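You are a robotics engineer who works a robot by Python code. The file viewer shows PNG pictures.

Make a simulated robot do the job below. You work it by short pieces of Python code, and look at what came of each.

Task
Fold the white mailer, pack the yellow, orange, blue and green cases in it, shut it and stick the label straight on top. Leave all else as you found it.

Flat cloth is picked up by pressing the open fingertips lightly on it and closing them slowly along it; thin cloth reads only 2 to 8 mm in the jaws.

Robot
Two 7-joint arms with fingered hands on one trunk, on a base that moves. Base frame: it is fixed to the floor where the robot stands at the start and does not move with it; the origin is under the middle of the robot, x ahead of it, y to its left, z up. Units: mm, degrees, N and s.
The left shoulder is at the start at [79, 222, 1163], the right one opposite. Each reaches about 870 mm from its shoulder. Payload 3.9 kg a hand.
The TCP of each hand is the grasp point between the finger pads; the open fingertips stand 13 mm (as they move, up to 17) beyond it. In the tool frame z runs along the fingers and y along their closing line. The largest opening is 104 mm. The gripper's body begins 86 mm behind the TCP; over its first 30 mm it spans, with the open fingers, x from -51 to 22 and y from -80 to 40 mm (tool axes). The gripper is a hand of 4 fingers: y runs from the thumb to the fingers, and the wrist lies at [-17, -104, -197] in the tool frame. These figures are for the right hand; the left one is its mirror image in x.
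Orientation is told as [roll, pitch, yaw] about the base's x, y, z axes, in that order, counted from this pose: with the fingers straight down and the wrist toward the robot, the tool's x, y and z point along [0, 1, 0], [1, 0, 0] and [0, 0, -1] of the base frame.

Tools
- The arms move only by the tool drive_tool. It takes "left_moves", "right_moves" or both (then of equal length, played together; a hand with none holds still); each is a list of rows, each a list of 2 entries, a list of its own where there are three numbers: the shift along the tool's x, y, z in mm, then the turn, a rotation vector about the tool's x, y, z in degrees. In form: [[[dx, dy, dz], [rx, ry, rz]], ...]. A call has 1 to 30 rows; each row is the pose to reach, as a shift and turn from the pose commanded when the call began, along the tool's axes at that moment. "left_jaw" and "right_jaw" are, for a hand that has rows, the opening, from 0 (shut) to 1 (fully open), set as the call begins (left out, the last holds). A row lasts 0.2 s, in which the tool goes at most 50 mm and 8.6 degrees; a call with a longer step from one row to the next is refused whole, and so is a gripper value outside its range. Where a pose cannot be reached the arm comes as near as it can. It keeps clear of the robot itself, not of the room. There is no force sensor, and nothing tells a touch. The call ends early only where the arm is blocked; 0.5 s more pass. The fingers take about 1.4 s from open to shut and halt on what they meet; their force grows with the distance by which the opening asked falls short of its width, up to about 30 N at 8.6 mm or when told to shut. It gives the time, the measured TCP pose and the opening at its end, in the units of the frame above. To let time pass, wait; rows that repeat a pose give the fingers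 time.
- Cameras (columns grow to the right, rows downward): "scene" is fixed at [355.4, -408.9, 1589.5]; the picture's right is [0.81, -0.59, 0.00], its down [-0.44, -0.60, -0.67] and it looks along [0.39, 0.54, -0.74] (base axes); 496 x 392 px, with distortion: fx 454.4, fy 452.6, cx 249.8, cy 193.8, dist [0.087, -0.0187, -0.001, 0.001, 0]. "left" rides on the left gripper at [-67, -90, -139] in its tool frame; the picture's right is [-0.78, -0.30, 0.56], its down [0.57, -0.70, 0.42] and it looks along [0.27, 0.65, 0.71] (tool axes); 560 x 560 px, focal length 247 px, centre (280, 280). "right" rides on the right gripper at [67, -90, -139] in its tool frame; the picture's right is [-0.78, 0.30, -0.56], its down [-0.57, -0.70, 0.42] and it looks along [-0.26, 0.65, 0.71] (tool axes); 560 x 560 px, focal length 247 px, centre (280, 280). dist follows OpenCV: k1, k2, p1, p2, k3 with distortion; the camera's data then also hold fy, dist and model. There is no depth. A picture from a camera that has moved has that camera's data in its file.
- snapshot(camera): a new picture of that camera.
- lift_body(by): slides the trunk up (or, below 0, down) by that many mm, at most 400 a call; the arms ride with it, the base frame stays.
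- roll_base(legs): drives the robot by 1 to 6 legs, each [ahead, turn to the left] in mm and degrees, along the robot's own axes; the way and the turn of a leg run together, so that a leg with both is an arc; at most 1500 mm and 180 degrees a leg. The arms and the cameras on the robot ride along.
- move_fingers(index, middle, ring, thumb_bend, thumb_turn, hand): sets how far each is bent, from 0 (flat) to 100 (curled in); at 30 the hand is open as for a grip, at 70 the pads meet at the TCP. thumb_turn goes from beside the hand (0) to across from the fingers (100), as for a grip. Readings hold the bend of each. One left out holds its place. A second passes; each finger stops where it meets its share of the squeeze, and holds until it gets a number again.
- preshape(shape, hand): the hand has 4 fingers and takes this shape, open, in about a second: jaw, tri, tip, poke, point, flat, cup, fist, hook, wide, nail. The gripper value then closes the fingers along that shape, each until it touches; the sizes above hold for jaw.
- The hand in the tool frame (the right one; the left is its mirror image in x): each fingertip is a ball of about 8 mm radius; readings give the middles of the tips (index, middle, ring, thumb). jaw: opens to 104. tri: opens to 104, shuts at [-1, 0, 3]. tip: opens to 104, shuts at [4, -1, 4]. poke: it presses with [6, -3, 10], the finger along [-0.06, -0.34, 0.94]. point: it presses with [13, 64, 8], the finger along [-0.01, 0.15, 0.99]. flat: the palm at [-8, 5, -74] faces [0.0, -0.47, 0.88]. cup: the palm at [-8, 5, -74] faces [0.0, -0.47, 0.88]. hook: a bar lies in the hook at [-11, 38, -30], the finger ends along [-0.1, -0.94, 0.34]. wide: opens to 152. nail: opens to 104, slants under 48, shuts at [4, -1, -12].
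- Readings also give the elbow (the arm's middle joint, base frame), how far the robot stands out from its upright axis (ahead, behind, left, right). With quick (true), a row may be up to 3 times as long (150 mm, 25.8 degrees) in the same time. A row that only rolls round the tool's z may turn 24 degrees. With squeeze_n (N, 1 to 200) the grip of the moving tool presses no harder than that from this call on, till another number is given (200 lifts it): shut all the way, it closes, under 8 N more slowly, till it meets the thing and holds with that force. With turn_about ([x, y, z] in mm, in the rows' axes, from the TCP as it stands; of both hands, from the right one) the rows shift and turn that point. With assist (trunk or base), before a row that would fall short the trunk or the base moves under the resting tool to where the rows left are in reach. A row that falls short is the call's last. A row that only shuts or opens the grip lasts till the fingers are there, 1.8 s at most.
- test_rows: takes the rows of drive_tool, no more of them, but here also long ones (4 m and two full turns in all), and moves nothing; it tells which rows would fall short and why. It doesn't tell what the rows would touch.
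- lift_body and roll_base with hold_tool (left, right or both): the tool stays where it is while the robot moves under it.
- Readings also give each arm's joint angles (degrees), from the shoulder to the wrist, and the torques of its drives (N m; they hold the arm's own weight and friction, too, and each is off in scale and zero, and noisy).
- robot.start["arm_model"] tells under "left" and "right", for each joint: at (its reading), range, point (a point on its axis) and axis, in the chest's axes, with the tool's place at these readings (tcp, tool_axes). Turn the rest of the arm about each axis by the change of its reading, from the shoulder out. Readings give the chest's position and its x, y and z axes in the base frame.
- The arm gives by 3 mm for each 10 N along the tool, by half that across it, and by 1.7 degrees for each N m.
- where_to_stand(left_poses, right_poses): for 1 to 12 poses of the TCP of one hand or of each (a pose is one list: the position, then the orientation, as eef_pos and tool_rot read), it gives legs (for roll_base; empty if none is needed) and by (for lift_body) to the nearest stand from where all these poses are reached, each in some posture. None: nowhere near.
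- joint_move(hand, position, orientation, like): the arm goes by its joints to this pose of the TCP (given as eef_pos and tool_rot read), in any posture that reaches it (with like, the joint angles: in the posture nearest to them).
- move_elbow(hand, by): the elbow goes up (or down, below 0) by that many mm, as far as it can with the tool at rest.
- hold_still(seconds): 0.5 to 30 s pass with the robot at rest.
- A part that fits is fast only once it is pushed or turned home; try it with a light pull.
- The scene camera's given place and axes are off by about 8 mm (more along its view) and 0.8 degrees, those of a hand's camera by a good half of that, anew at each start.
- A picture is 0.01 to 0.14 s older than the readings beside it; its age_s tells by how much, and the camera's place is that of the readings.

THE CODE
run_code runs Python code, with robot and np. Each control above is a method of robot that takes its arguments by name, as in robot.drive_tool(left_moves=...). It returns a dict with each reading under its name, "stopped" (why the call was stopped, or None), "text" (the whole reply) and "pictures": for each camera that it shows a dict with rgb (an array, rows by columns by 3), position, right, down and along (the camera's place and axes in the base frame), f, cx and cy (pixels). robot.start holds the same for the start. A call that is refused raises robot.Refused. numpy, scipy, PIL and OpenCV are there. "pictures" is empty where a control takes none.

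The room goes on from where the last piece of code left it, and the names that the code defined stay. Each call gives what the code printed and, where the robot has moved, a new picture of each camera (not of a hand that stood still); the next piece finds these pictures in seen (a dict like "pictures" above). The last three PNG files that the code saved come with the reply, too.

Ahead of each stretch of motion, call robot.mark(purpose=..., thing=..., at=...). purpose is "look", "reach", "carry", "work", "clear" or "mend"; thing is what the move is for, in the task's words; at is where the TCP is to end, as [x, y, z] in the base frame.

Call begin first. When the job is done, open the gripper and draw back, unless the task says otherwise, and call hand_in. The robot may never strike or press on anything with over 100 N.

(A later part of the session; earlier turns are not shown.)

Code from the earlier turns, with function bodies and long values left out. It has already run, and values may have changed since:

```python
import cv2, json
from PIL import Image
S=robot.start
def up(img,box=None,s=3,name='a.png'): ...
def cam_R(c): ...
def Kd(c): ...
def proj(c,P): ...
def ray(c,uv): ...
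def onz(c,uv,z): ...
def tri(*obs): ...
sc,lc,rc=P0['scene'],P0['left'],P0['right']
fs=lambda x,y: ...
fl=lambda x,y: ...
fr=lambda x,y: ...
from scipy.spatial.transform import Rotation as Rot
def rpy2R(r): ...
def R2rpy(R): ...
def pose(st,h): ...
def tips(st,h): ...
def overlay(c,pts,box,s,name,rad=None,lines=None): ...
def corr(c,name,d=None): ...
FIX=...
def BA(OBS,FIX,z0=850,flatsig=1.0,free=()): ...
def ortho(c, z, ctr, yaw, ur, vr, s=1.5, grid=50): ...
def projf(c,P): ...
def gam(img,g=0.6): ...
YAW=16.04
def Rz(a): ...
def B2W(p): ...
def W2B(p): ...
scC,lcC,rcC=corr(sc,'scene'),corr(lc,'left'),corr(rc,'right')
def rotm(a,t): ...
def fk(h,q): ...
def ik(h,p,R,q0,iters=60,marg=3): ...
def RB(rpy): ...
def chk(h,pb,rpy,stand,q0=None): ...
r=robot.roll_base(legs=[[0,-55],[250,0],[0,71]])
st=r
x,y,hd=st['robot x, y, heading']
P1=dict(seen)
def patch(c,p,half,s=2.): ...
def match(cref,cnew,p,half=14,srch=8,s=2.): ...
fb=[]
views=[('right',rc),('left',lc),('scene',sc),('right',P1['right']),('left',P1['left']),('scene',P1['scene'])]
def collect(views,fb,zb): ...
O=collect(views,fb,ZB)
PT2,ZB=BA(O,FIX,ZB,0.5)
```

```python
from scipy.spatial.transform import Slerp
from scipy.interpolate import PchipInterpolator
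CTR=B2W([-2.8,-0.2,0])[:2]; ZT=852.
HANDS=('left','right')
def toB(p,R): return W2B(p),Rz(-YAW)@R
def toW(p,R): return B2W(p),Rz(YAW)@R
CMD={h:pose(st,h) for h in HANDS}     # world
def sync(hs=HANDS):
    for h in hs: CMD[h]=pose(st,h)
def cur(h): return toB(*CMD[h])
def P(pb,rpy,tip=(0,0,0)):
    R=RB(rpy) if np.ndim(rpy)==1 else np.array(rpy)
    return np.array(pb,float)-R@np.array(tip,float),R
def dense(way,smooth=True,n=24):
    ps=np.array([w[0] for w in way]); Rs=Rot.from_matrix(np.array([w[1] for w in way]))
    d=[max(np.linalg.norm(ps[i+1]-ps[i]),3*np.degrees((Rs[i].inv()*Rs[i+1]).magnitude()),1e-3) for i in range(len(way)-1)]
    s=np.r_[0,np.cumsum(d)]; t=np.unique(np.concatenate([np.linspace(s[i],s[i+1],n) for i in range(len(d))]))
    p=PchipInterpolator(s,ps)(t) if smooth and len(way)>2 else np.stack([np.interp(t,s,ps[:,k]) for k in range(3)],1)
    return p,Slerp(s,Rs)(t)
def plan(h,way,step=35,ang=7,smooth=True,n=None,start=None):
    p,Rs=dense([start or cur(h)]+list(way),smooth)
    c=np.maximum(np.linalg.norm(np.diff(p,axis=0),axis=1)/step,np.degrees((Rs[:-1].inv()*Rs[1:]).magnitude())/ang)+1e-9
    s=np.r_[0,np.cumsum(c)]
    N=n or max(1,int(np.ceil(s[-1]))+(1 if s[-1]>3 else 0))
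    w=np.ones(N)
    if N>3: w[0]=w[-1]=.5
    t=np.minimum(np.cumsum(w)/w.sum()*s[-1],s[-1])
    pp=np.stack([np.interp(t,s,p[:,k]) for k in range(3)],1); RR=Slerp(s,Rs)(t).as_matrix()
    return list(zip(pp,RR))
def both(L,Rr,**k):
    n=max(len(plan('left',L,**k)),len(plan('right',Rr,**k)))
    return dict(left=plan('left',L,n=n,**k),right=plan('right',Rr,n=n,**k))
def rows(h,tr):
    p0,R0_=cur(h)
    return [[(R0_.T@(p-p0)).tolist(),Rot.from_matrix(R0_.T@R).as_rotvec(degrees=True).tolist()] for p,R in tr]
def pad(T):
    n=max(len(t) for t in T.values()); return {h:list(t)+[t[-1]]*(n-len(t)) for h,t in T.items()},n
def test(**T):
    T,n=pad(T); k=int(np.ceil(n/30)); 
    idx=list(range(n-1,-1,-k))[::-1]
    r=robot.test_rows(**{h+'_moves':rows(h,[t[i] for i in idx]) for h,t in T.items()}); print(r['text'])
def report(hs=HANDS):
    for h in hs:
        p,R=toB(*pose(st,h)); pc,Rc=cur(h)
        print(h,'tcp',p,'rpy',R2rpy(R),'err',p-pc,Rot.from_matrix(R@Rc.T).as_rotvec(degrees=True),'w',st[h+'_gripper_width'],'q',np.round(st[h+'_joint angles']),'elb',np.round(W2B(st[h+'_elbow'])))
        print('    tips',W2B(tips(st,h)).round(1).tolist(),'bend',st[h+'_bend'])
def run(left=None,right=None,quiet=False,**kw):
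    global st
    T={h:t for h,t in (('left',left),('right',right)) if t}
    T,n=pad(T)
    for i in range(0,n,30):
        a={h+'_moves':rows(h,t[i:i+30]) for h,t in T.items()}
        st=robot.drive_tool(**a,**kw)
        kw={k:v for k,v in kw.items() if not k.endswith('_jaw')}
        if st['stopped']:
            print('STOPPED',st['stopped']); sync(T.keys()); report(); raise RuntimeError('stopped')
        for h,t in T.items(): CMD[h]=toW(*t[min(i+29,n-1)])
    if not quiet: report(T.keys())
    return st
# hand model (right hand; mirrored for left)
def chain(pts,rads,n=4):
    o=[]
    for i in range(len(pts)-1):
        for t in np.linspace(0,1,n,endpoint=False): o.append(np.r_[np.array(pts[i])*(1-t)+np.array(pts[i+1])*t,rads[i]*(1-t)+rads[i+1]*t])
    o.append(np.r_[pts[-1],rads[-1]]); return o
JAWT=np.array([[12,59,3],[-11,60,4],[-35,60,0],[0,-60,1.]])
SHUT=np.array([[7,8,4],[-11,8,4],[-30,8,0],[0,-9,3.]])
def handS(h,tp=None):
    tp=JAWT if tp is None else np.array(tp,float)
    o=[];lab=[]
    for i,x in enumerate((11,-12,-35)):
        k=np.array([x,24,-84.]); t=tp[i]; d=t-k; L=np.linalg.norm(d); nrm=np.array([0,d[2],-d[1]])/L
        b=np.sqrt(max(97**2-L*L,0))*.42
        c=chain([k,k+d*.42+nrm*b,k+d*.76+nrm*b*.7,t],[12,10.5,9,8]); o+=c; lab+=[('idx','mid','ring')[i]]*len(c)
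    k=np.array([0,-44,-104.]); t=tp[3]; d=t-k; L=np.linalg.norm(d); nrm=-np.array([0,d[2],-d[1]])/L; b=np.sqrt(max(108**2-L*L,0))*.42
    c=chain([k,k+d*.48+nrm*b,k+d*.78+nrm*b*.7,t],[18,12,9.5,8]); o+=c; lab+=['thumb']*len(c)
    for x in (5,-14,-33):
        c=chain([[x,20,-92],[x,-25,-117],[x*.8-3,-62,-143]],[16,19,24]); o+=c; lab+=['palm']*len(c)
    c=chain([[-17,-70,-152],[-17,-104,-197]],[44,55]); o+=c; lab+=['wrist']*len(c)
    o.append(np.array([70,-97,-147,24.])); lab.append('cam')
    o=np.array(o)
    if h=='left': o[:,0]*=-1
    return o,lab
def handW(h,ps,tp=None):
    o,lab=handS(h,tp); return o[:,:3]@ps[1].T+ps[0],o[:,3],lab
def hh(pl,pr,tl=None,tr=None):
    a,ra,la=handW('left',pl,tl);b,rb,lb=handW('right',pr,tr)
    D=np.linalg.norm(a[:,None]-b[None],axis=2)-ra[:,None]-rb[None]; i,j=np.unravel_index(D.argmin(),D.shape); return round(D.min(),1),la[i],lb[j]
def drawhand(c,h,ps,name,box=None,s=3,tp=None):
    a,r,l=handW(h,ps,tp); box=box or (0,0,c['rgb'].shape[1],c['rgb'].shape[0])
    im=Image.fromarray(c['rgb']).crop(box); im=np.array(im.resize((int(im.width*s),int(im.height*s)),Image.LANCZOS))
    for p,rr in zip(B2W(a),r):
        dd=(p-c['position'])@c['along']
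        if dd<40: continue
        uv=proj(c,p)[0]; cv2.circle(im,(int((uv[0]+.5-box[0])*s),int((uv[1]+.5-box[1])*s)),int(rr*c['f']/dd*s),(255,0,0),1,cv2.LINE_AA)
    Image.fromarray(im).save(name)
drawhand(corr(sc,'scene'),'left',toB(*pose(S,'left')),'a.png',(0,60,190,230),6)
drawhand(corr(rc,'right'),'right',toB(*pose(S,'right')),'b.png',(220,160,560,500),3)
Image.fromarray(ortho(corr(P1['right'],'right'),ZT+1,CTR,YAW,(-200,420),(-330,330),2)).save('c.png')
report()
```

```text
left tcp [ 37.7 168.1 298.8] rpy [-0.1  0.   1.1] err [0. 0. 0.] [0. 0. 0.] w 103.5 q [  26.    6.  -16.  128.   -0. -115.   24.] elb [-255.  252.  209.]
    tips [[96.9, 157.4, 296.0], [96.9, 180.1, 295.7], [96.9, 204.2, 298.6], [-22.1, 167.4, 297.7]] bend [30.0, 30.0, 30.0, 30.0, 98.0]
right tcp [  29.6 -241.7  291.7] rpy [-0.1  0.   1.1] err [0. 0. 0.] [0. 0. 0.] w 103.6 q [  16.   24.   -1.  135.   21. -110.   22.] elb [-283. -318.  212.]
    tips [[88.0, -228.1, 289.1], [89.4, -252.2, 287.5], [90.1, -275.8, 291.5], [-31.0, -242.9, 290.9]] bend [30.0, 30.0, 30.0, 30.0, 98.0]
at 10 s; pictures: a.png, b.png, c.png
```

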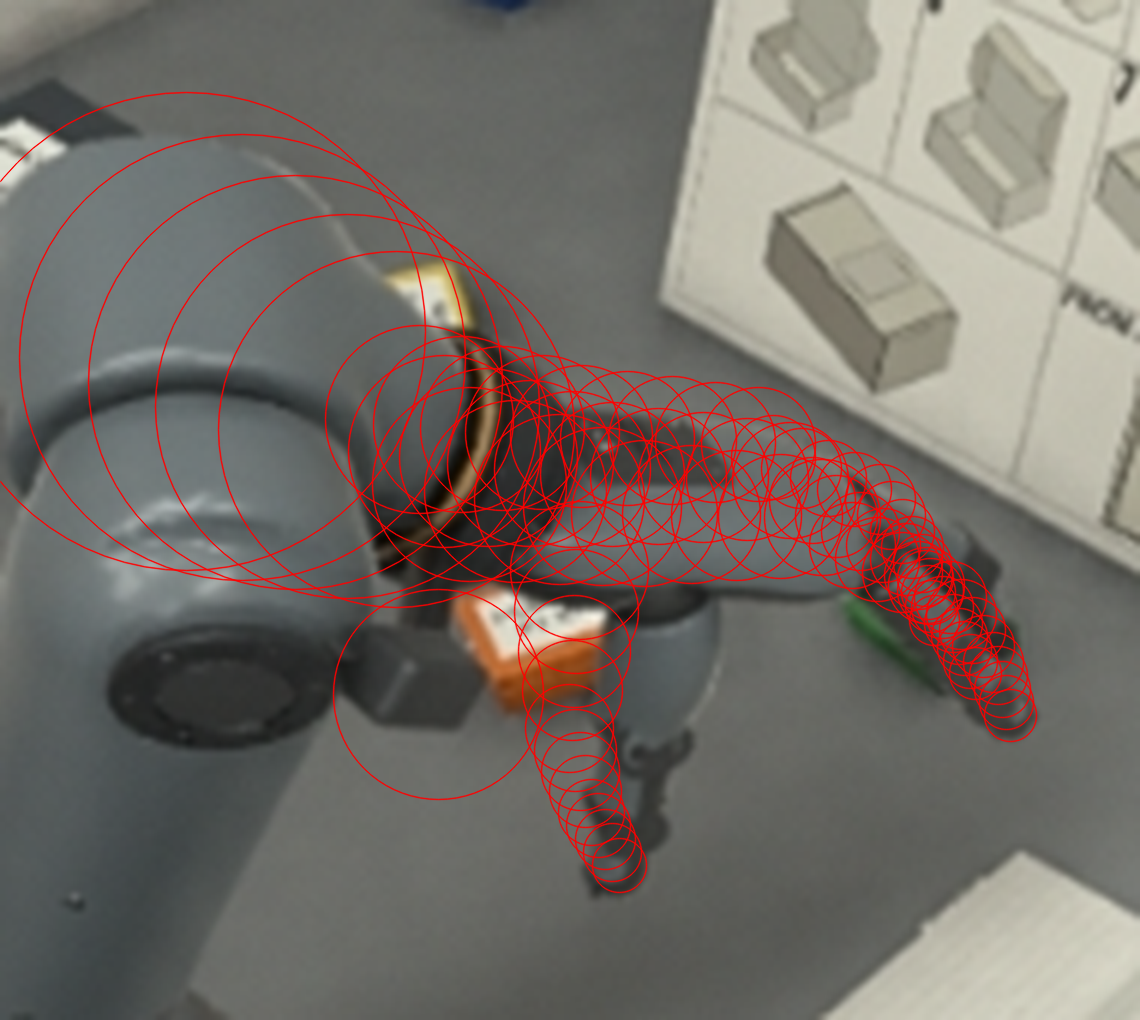

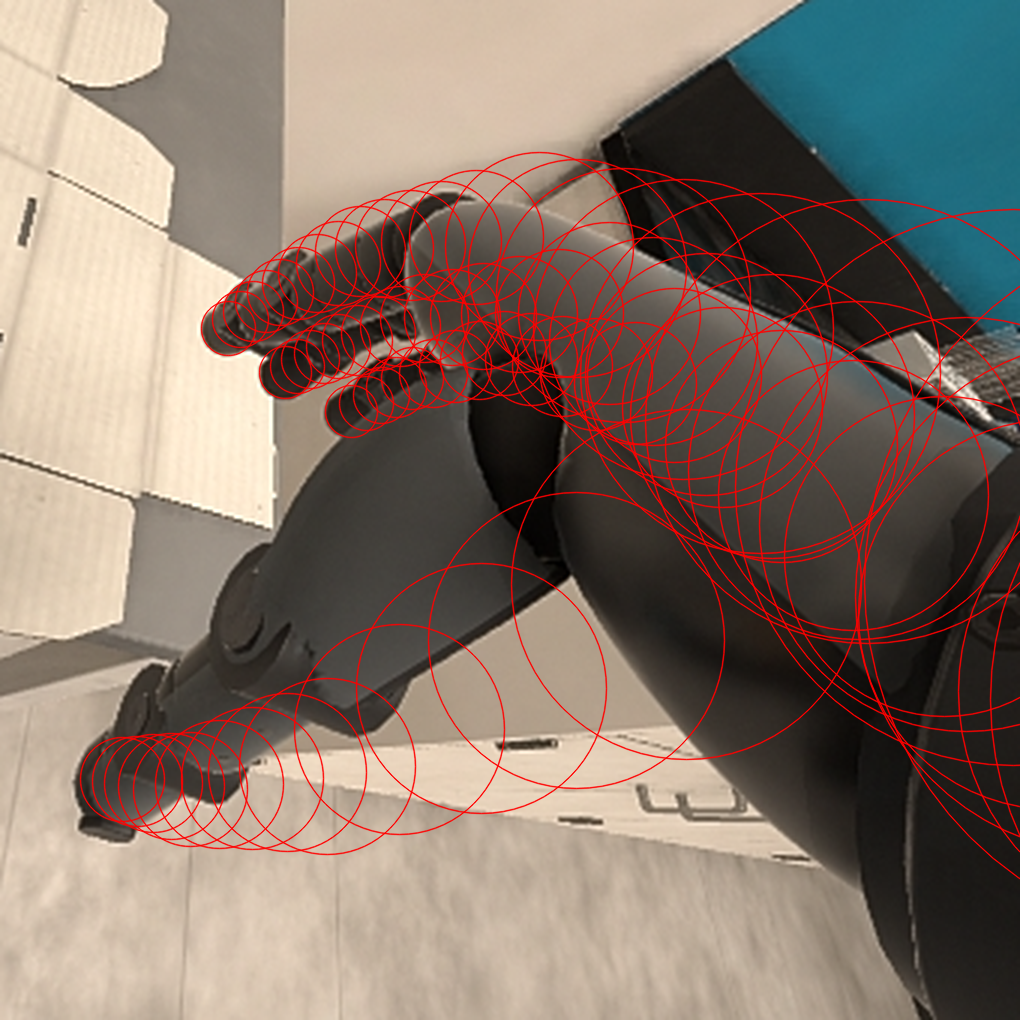

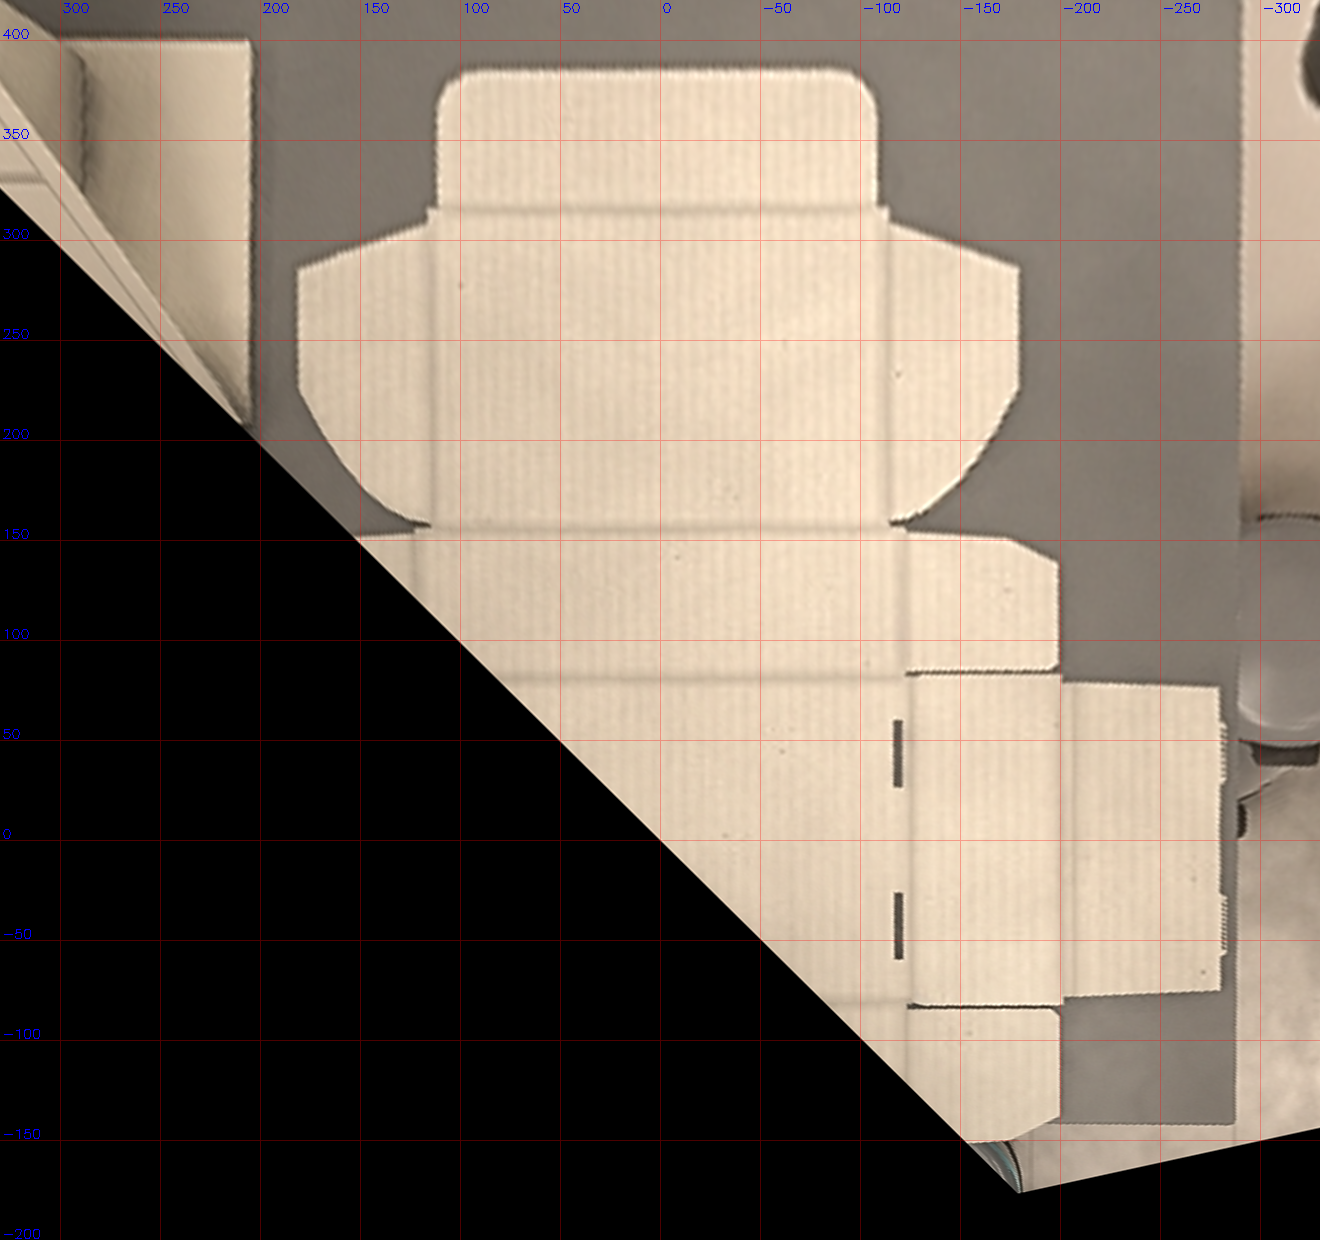

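```python
scC,lcC=corr(sc,'scene'),corr(lc,'left'); p,R=pose(S,'left')
for n,a,b in [('thumb base',(660,590),(450,770)),('t mcp',(655,750),(625,940)),('t ip',(640,828),(745,1020)),('tnail',(595,888),(793,1103)),('idx kn',(885,560),(500,605)),('pip',(958,658),(620,648)),('dip',(985,692),(665,662))]:
    q,e=tri((scC,(a[0]/6-.5,60+a[1]/6-.5)),(lcC,(b[0]/2.5-.5,b[1]/2.5-.5))); print(n,R.T@(q-p),e)
    v=ray(scC,(a[0]/6-.5,60+a[1]/6-.5)); o=R.T@(scC['position']-p); vv=R.T@v; x0=0 if n[0]=='t' else -11
    print('    scene only',o+vv*(x0-o[0])/vv[0],end=''); v=ray(lcC,(b[0]/2.5-.5,b[1]/2.5-.5)); o=R.T@(lcC['position']-p); vv=R.T@v; print('  hand only',o+vv*(x0-o[0])/vv[0])
```

```text
thumb base [-10.8 -28.4 -94.9] [1.3, 1.3]
    scene only [  0.  -26.  -87.1]  hand only [  0.  -15.7 -84.2]
t mcp [  3.7 -38.1 -35. ] [3.6, 3.6]
    scene only [  0.  -40.5 -34.4]  hand only [  0.  -40.1 -45.3]
t ip [ -0.1 -52.   -8.8] [0.8, 0.8]
    scene only [  0.  -51.3  -9.1]  hand only [  0.  -52.6  -8.1]
tnail [  3.8 -67.9   9.1] [0.2, 0.2]
    scene only [  0.  -68.4   5.1]  hand only [  0.  -69.2   1.2]
idx kn [ -8.3  32.9 -73.7] [1.4, 1.4]
    scene only [-11.   32.2 -74.4]  hand only [-11.   25.7 -78.7]
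pip [-11.9  46.8 -30.5] [1.4, 1.4]
    scene only [-11.   47.  -27.7]  hand only [-11.   47.4 -31.4]
dip [-14.6  51.5 -12.9] [0.6, 0.6]
    scene only [-11.   53.1 -10. ]  hand only [-11.   61.7  -3. ]
at 10 s; pictures: none, as the robot has not moved
```

```python
def handS(h,tp=None):
    tp=JAWT if tp is None else np.array(tp,float)
    o=[];lab=[]
    for i,x in enumerate((11,-12,-35)):
        k=np.array([x,27,-77.]); t=tp[i]; d=t-k; L=np.linalg.norm(d); nrm=np.array([0,d[2],-d[1]])/np.hypot(d[1],d[2])
        b=np.sqrt(max(88**2-L*L,0))*.42
        c=chain([k,k+d*.55+nrm*b,k+d*.8+nrm*b*.6,t],[12,10.5,9,8]); o+=c; lab+=[('idx','mid','ring')[i]]*len(c)
    k=np.array([0,-20,-86.]); t=tp[3]; d=t-k; L=np.linalg.norm(d); nrm=-np.array([0,d[2],-d[1]])/np.hypot(d[1],d[2]); b=np.sqrt(max(96**2-L*L,0))*.42
    c=chain([k,k+d*.52+nrm*b,k+d*.82+nrm*b*.6,t],[16,12,9.5,8]); o+=c; lab+=['thumb']*len(c)
    for x in (6,-14,-34):
        c=chain([[x,20,-86],[x,-20,-112],[x*.8-3,-62,-143]],[15,17,20]); o+=c; lab+=['palm']*len(c)
    c=chain([[-17,-75,-158],[-17,-104,-197],[-17,-125,-225]],[38,48,52]); o+=c; lab+=['wrist']*len(c)
    o.append(np.array([70,-97,-147,20.])); lab.append('cam')
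    o=np.array(o)
    if h=='left': o[:,0]*=-1
    return o,lab
def jawt(j): return SHUT+(JAWT-SHUT)*j
def mytips(h):
    t=np.array(st[h+'_fingertips'],float)
    if h=='left': t[:,0]*=-1
    return t
TH=(0,-29,5)
Hp=P((10,-55,21),(0,0,90))
Fp=P((-172,62,-8),(0,-40,0),TH)
T=both([P((-165,90,110),(0,-30,0),TH),Fp],[P((12,-75,90),(0,0,80)),Hp])
print(len(T['left']),min(hh(a,b,jawt(.4)) for a,b in zip(T['left'],T['right'])))
test(**T)
def arcF(th,rho,off=10.5):
    t=np.radians(th); return np.array([-81-rho*np.cos(t)-off*np.sin(t),1.5+rho*np.sin(t)-off*np.cos(t)])
way=[P((-151,62,-11),(0,-40,0),TH)]
for th in range(8,126,9):
    a=arcF(th,np.interp(th,[0,25],[68,60])); way.append(P((a[0],62,a[1]),(0,np.interp(th,[0,125],[-40,0]),0),TH))
print([hh(w,Hp,jawt(.4)) for w in way])
test(left=[Fp]+way,right=[Hp])
```

```text
15 (np.float64(120.1), 'idx', 'idx')
left hand would fall short: row 5, 6, 7, 8, 9, 10, 11, 12, 13, 14, 15 (row 5: the arm would meet the robot's body; short by 16.0 mm and 2.0 degrees; another posture of the arm reaches the last pose; with assist the robot looks for a place from which the rows are in reach)
left fingertips at the last pose, as now bent (base frame): [[486.0, -64.0, 902.0], [481.0, -41.0, 902.0], [472.0, -19.0, 905.0], [394.0, -78.0, 828.0]]
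right fingertips at the last pose, as now bent (base frame): [[600.0, -78.0, 871.0], [622.0, -71.0, 870.0], [645.0, -65.0, 874.0], [644.0, -190.0, 872.0]]
[(np.float64(100.8), 'idx', 'idx'), (np.float64(96.0), 'idx', 'idx'), (np.float64(91.8), 'idx', 'idx'), (np.float64(86.9), 'idx', 'idx'), (np.float64(83.2), 'idx', 'idx'), (np.float64(78.6), 'idx', 'idx'), (np.float64(73.3), 'idx', 'idx'), (np.float64(67.6), 'idx', 'idx'), (np.float64(61.7), 'idx', 'idx'), (np.float64(55.8), 'idx', 'idx'), (np.float64(50.2), 'idx', 'idx'), (np.float64(45.1), 'idx', 'idx'), (np.float64(41.2), 'idx', 'idx'), (np.float64(38.7), 'idx', 'idx'), (np.float64(37.5), 'idx', 'idx')]
every row is in reach
left fingertips at the last pose, as now bent (base frame): [[620.0, -26.0, 911.0], [614.0, -3.0, 910.0], [608.0, 20.0, 914.0], [502.0, -47.0, 913.0]]
right fingertips at the last pose, as now bent (base frame): [[600.0, -78.0, 871.0], [622.0, -71.0, 870.0], [645.0, -65.0, 874.0], [644.0, -190.0, 872.0]]
at 10 s; pictures: scene
```

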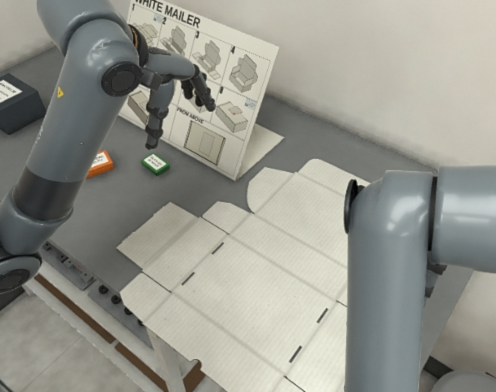

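```python
Fp=P((-168,80,-10),(0,-40,-25),TH)
T=both([P((-150,100,90),(0,-32,-22),TH),P((-170,84,20),(0,-40,-25),TH),Fp],[P((12,-75,90),(0,0,80)),Hp])
print(len(T['left']),min(hh(a,b,jawt(.4)) for a,b in zip(T['left'],T['right'])))
test(**T)
way=[P((-151,80,-11),(0,-40,-25),TH)]
for th in range(8,126,9):
    a=arcF(th,np.interp(th,[0,25],[68,60])); way.append(P((a[0],80,a[1]),(0,np.interp(th,[0,125],[-40,0]),np.interp(th,[0,125],[-25,-5])),TH))
print([float(hh(w,Hp,jawt(.4))[0]) for w in way])
test(left=T['left']+way,right=T['right'])
# lowest clearances to table top (u>-141)
def clr_table(h,ps,tp=None):
    a,r,l=handW(h,ps,tp); d=np.hypot(np.maximum(-141-a[:,0],0),np.maximum(a[:,2],0))-r; i=d.argmin(); return round(float(d[i]),1),l[i]
print([clr_table('left',w,jawt(.4)) for w in T['left'][-5:]+way[:3]])
```

```text
15 (np.float64(123.4), 'mid', 'idx')
left hand would fall short: row 5, 6, 7, 8, 9, 10, 11, 12, 13, 14, 15 (row 5: the arm would meet the robot's body; short by 12.0 mm and 2.0 degrees; another posture of the arm reaches the last pose; with assist the robot looks for a place from which the rows are in reach)
left fingertips at the last pose, as now bent (base frame): [[482.0, -74.0, 900.0], [487.0, -52.0, 900.0], [488.0, -28.0, 903.0], [392.0, -48.0, 826.0]]
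right fingertips at the last pose, as now bent (base frame): [[600.0, -78.0, 871.0], [622.0, -71.0, 870.0], [645.0, -65.0, 874.0], [644.0, -190.0, 872.0]]
[108.2, 103.0, 98.3, 93.1, 89.2, 84.4, 79.1, 73.5, 68.0, 62.7, 57.9, 54.0, 51.3, 50.2, 50.2]
left hand would fall short: row 5, 6, 7, 8, 9, 10, 11, 12, 13, 14, 15, 16, 17, 18, 19, 20, 21, 22, 23, 24, 25, 26 (row 5: the arm would meet the robot's body; short by 12.0 mm and 2.0 degrees; another posture of the arm reaches the last pose; with assist the robot looks for a place from which the rows are in reach)
left fingertips at the last pose, as now bent (base frame): [[616.0, -16.0, 911.0], [612.0, 7.0, 910.0], [608.0, 30.0, 914.0], [497.0, -27.0, 913.0]]
right fingertips at the last pose, as now bent (base frame): [[600.0, -78.0, 871.0], [622.0, -71.0, 870.0], [645.0, -65.0, 874.0], [644.0, -190.0, 872.0]]
[(75.4, 'thumb'), (54.6, 'thumb'), (35.9, 'thumb'), (22.9, 'thumb'), (19.9, 'mid'), (3.9, 'thumb'), (0.4, 'thumb'), (4.7, 'thumb')]
at 10 s; pictures: scene
```

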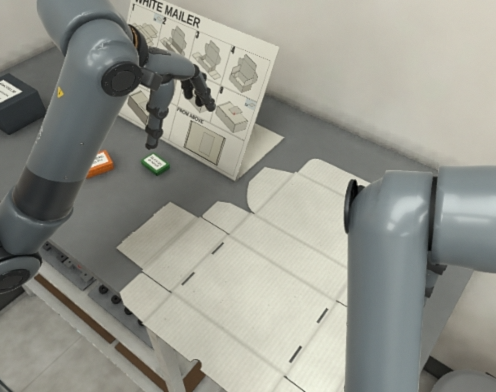

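```python
T=both([P((-70,125,110),(0,-22,-15),TH),P((-160,88,35),(0,-38,-24),TH),Fp],[P((12,-75,90),(0,0,80)),Hp])
way=[P((-152,80,-11),(0,-40,-25),TH)]
for th in range(8,126,9):
    a=arcF(th,np.interp(th,[10,30],[70,60])); way.append(P((a[0],80,a[1]),(0,np.interp(th,[0,125],[-40,0]),np.interp(th,[0,125],[-25,-5])),TH))
test(left=T['left']+way,right=T['right'])
print([clr_table('left',w,jawt(.4)) for w in T['left'][-6:]+way[:3]])
```

```text
every row is in reach
left fingertips at the last pose, as now bent (base frame): [[616.0, -16.0, 911.0], [612.0, 7.0, 910.0], [608.0, 30.0, 914.0], [497.0, -27.0, 913.0]]
right fingertips at the last pose, as now bent (base frame): [[600.0, -78.0, 871.0], [622.0, -71.0, 870.0], [645.0, -65.0, 874.0], [644.0, -190.0, 872.0]]
[(74.0, 'thumb'), (61.1, 'thumb'), (46.7, 'thumb'), (30.6, 'thumb'), (20.5, 'thumb'), (19.9, 'mid'), (4.9, 'thumb'), (4.9, 'thumb'), (7.5, 'thumb')]
at 10 s; pictures: scene
```

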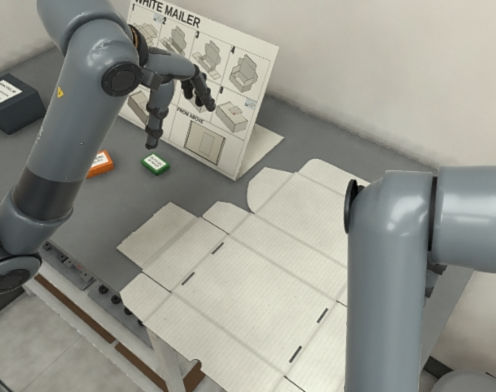

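```python
robot.mark(purpose='reach',thing='white mailer, front wall',at=B2W(Fp[0]).tolist())
run(**T,left_jaw=0.4)
print(st['left_fingertips'],st['right_joint torques'],st['left_joint torques'])
```

```text
left tcp [-149.3   72.7   10.6] rpy [ -0.1 -39.7 -24.9] err [ 1.5  0.8 -1.9] [ 0.1  0.3 -0. ] w 42.3 q [-51.   8. -33. 111. -33.  14.  16.] elb [-627.  231.  258.]
    tips [[-129.7, 54.4, 26.5], [-122.6, 72.0, 26.1], [-115.3, 92.1, 28.6], [-169.0, 81.5, -11.3]] bend [54.0, 54.0, 54.0, 53.0, 100.0]
right tcp [  9.9 -53.8  23.3] rpy [-0.1 -0.1 90. ] err [-0.1  1.2  2.3] [ 0.1 -0.1 -0. ] w 103.7 q [ 15.  23. -27. 101.  58. -80. -54.] elb [-294. -303.  203.]
    tips [[-2.6, 4.9, 20.8], [21.5, 5.8, 19.2], [45.1, 6.1, 23.2], [9.9, -114.4, 22.4]] bend [30.0, 30.0, 30.0, 30.0, 98.0]
[[-8.4, 29.8, 4.1], [10.6, 28.8, 3.7], [31.9, 28.9, 0.5], [-0.4, -30.6, 3.1]] [10.15, 2.59, 5.27, 6.84, -0.23, 0.63, 0.04] [-3.13, -1.71, -1.15, 6.66, -0.68, 1.3, 0.13]
at 13 s; pictures: scene, right, left
```

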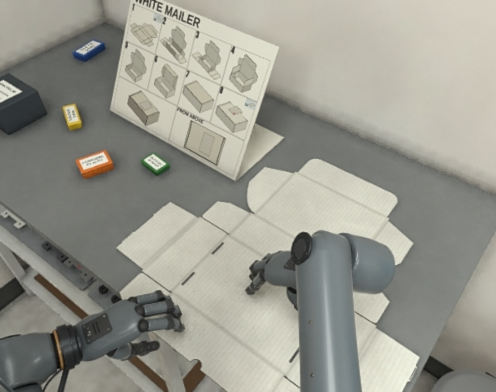

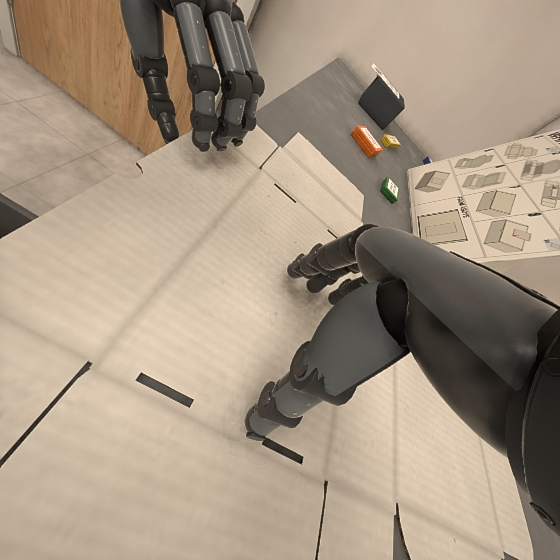

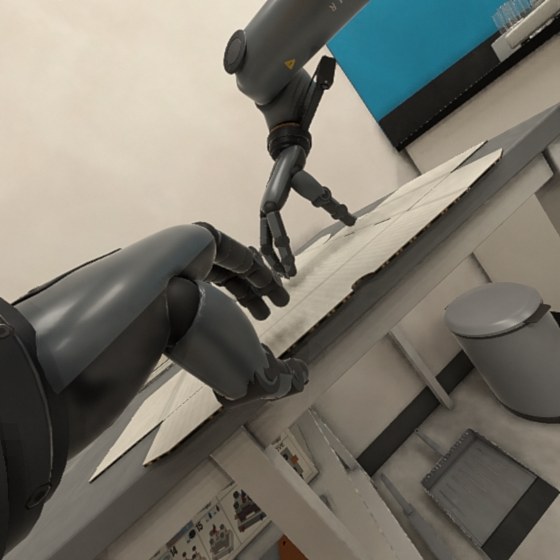

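```python
P2=dict(seen); st2=st
views=views+[('right',P2['right']),('scene',P2['scene'])]
fb2=fb+[(-148,0)]
O=collect(views,fb2,ZB); print(len(O), sum(o[1] is P2['right'] for o in O))
PT2,ZB=BA(O,FIX,ZB,0.5)
for k,p in list(PT2.items())[:8]: print(k,W2B(p))
def L3(pts): return [B2W(p) for p in pts]
overlay(corr(P2['left'],'left'),list(tips(st,'right')),(230,120,520,410),4,'a.png',8,[L3([(-157,124,2),(-157,-124,2),(-150,-175,2),(-138,-199,2)]),L3([(-141,300,0),(-141,-288,0),(500,-288,0)])])
up(P2['left']['rgb'],(230,120,520,410),4,'b.png')
up(P2['right']['rgb'],(100,0,420,220),4,'c.png')
```

```text
165 12
cost 3086.4992776686495 395 z 853.985956892778 +- 0.6739802086081494
scene [-0.18, -0.47, -0.65, -1.37, 7.58, -5.8]
left [-0.26, -0.14, 0.25, -0.24, -0.52, -1.68]
right [-0.45, 0.18, 0.06, -6.06, 0.25, -3.56]
(-139, 200) [-336.1 -249.5  736.7]
(-27, -120) [ -26.  -120.6    0.7]
(-27, 120) [-26.4 120.4   0.6]
(-60, -120) [ -60.6 -118.8    0.3]
(-60, 120) [-59.6 120.4   0.7]
(-76, 282) [-75.2 282.7   0.8]
(-84, 126) [-83.4 126.3   0.6]
(-84, 201) [-83.5 201.6   0.8]
at 13 s; pictures: a.png, b.png, c.png
```

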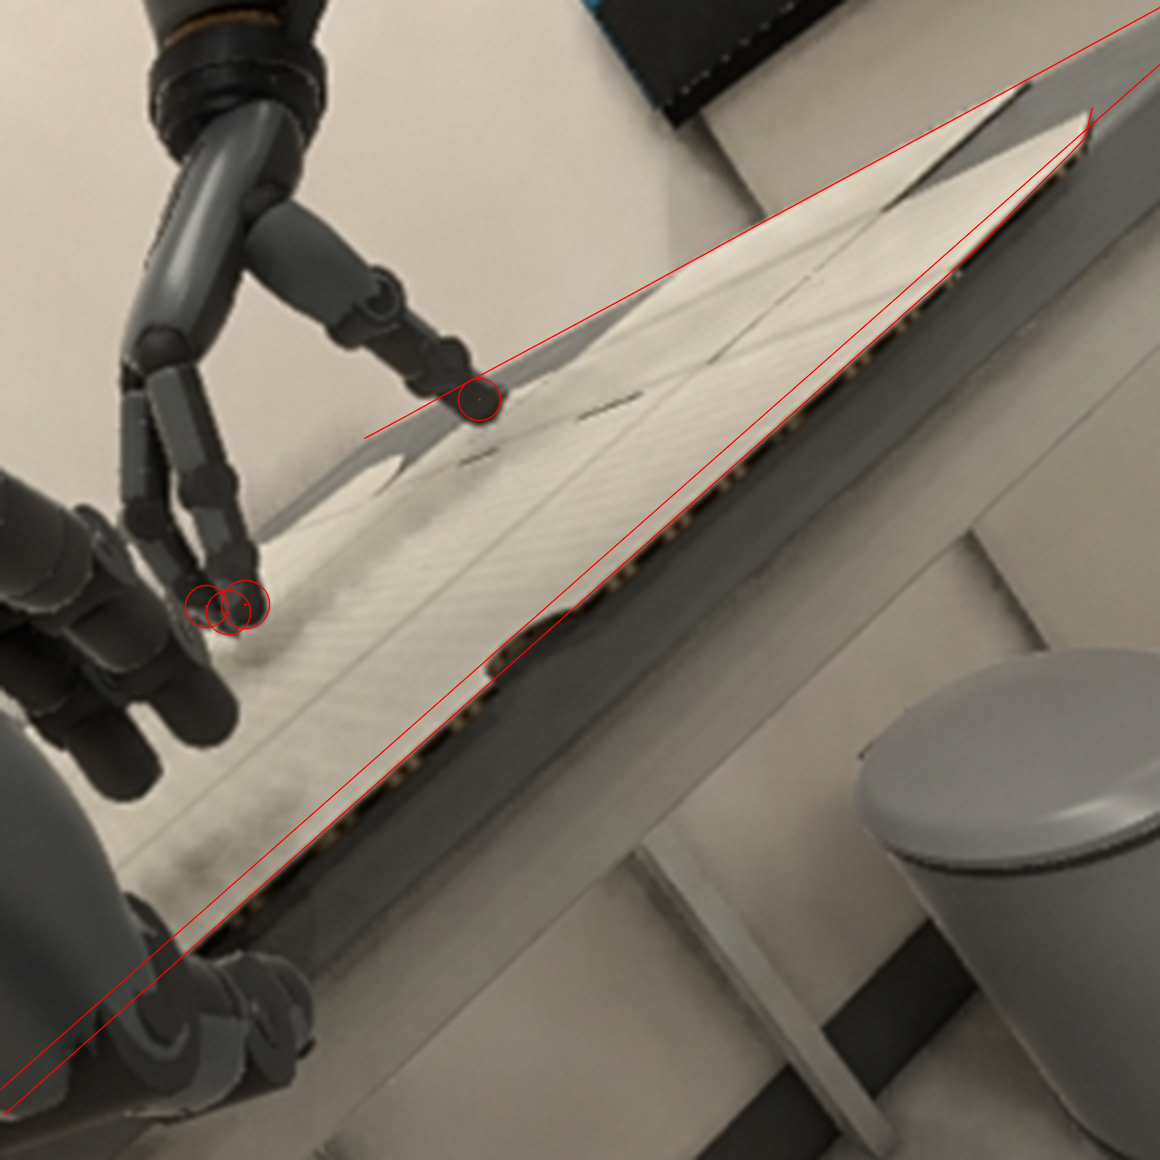

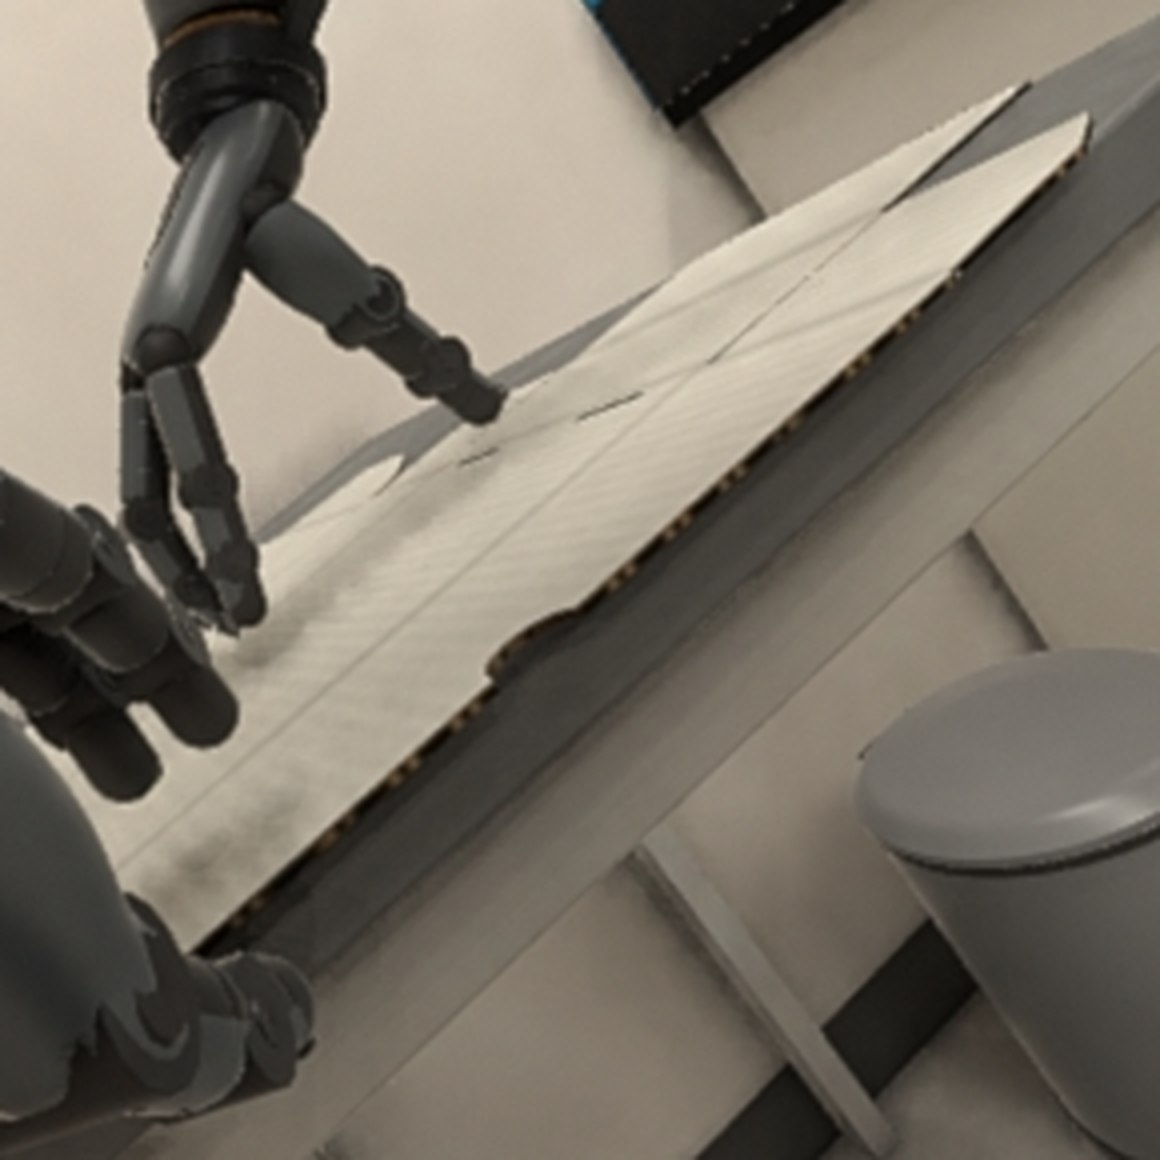

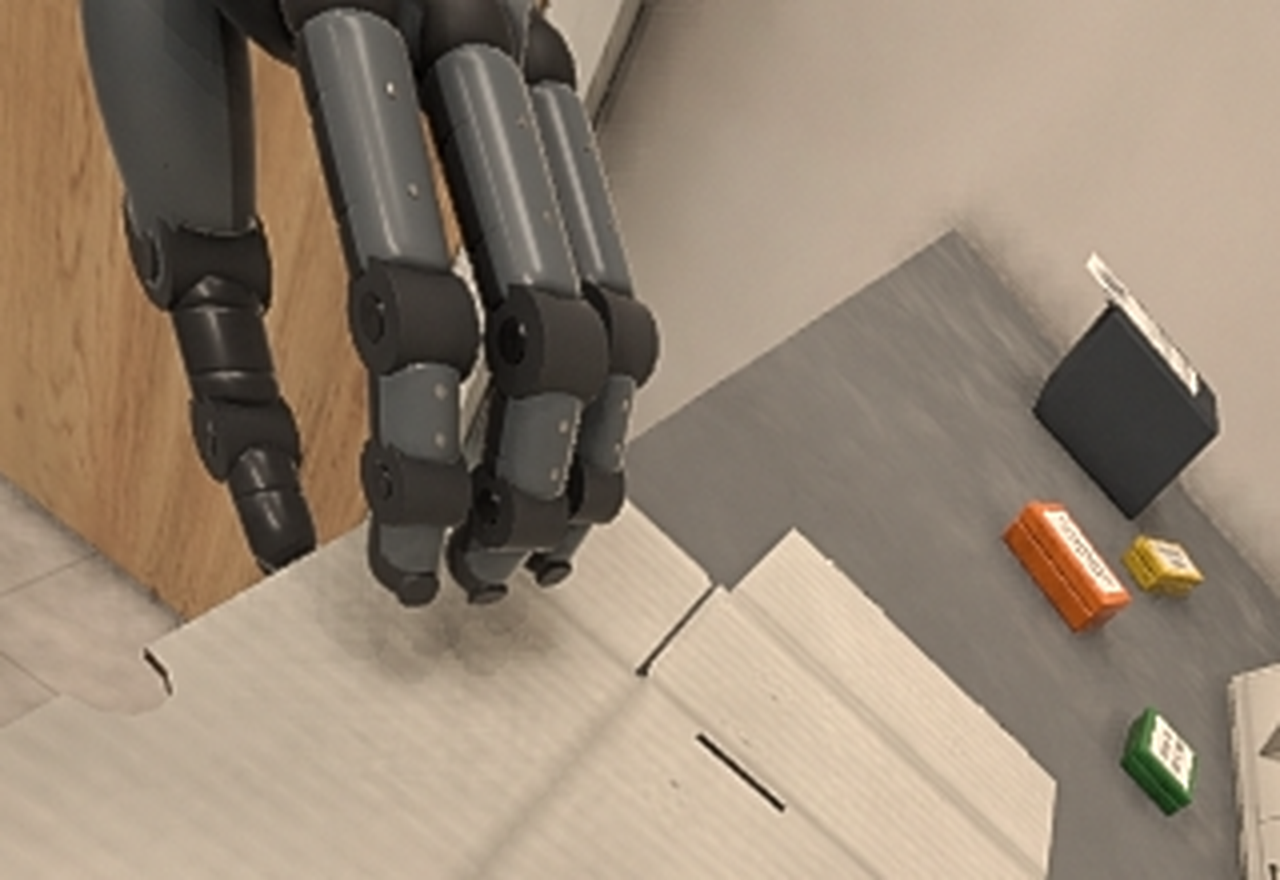

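```python
TH=(0,-30.6,3.1)
robot.mark(purpose='work',thing='white mailer, hold the base down',at=B2W([10,-55,9]).tolist())
T=both([P((-153,80,-10),(0,-40,-25),TH)],[P((10,-56,6.5),(0,-1,90))],step=5)
run(**T)
print(st['right_fingertips'],st['right_joint torques'],st['left_joint torques'])
```

```text
left tcp [-134.    71.5   13.2] rpy [ -0.1 -39.8 -24.8] err [-0.5  0.5  1.2] [0.  0.2 0.1] w 43.3 q [-48.   8. -33. 111. -32.  12.  17.] elb [-614.  232.  249.]
    tips [[-114.4, 53.1, 29.1], [-107.3, 70.8, 28.8], [-100.2, 91.0, 31.3], [-153.2, 81.6, -8.8]] bend [54.0, 54.0, 54.0, 53.0, 100.0]
right tcp [ 12.  -54.5  10.3] rpy [-0.3 -1.7 89.9] err [2.  1.5 3.8] [ 0.7 -0.3 -0.1] w 103.5 q [ 14.  23. -26.  99.  59. -78. -57.] elb [-299. -304.  199.]
    tips [[-0.4, 4.2, 9.4], [23.4, 6.2, 8.8], [47.3, 5.3, 12.0], [11.9, -115.0, 7.7]] bend [30.0, 30.0, 30.0, 30.0, 98.0]
[[12.5, 58.6, 2.6], [-11.3, 60.6, 3.4], [-35.2, 59.9, 0.3], [-0.1, -60.6, 0.8]] [8.7, 2.67, 3.16, 4.81, -0.91, -0.02, 0.06] [-2.11, -1.86, -1.39, 7.49, -0.93, 1.52, 0.11]
at 15 s; pictures: scene, right, left
```

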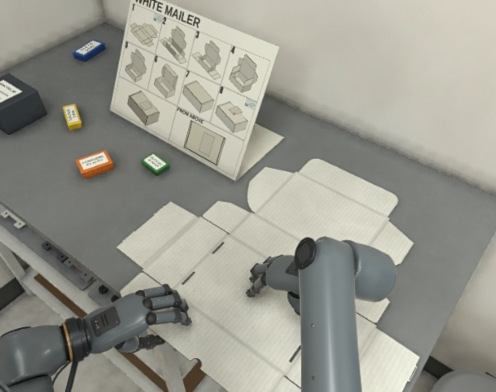

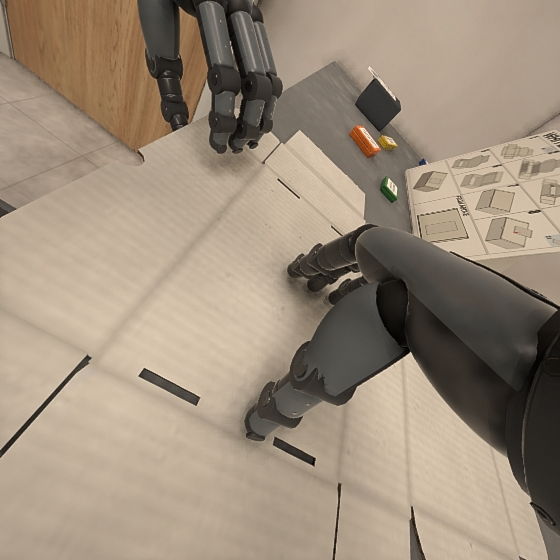

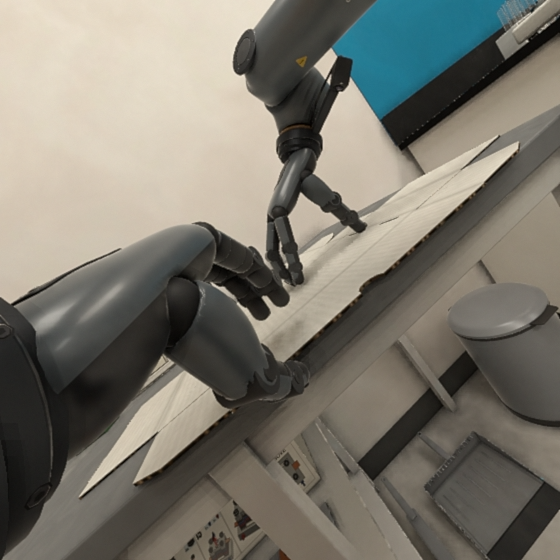

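```python
way=[]
for th in range(8,126,9):
    a=arcF(th,np.interp(th,[10,30],[70,60])); way.append(P((a[0],80,a[1]),(0,np.interp(th,[0,125],[-40,0]),np.interp(th,[0,125],[-25,-5])),TH))
robot.mark(purpose='work',thing='white mailer, fold the front wall up',at=B2W(way[-1][0]).tolist())
run(left=[cur('left')]+plan('left',way,step=9),right=[P((10,-56,4),(0,-1,90))])
print(st['right_joint torques'],st['left_joint torques'])
```

```text
left tcp [-27.5  77.2  62.2] rpy [-0.2 -0.2 -5. ] err [-2.8 -0.2  2.4] [-0.2 -0.2 -0. ] w 41.3 q [ -5.  13. -42. 118. -16. -76.  37.] elb [-414.  282.  171.]
    tips [[1.4, 66.2, 58.2], [2.1, 85.2, 58.6], [4.1, 106.4, 61.7], [-55.8, 78.6, 58.9]] bend [54.0, 54.0, 54.0, 55.0, 100.0]
right tcp [ 12.  -53.2  11.4] rpy [-0.6 -1.6 89.6] err [2.  2.8 7.4] [ 0.6 -0.6 -0.5] w 94.5 q [ 14.  22. -27.  99.  58. -78. -57.] elb [-299. -299.  203.]
    tips [[-0.0, 5.5, 10.3], [23.6, 8.0, 9.6], [47.7, 6.4, 13.1], [10.7, -111.5, 9.5]] bend [30.0, 29.0, 30.0, 37.0, 98.0]
[5.44, 3.13, 0.36, 3.49, -0.38, -1.38, 0.09] [9.4, -3.4, 1.89, 6.67, -2.23, 1.22, 0.07]
at 19 s; pictures: scene, right, left
```

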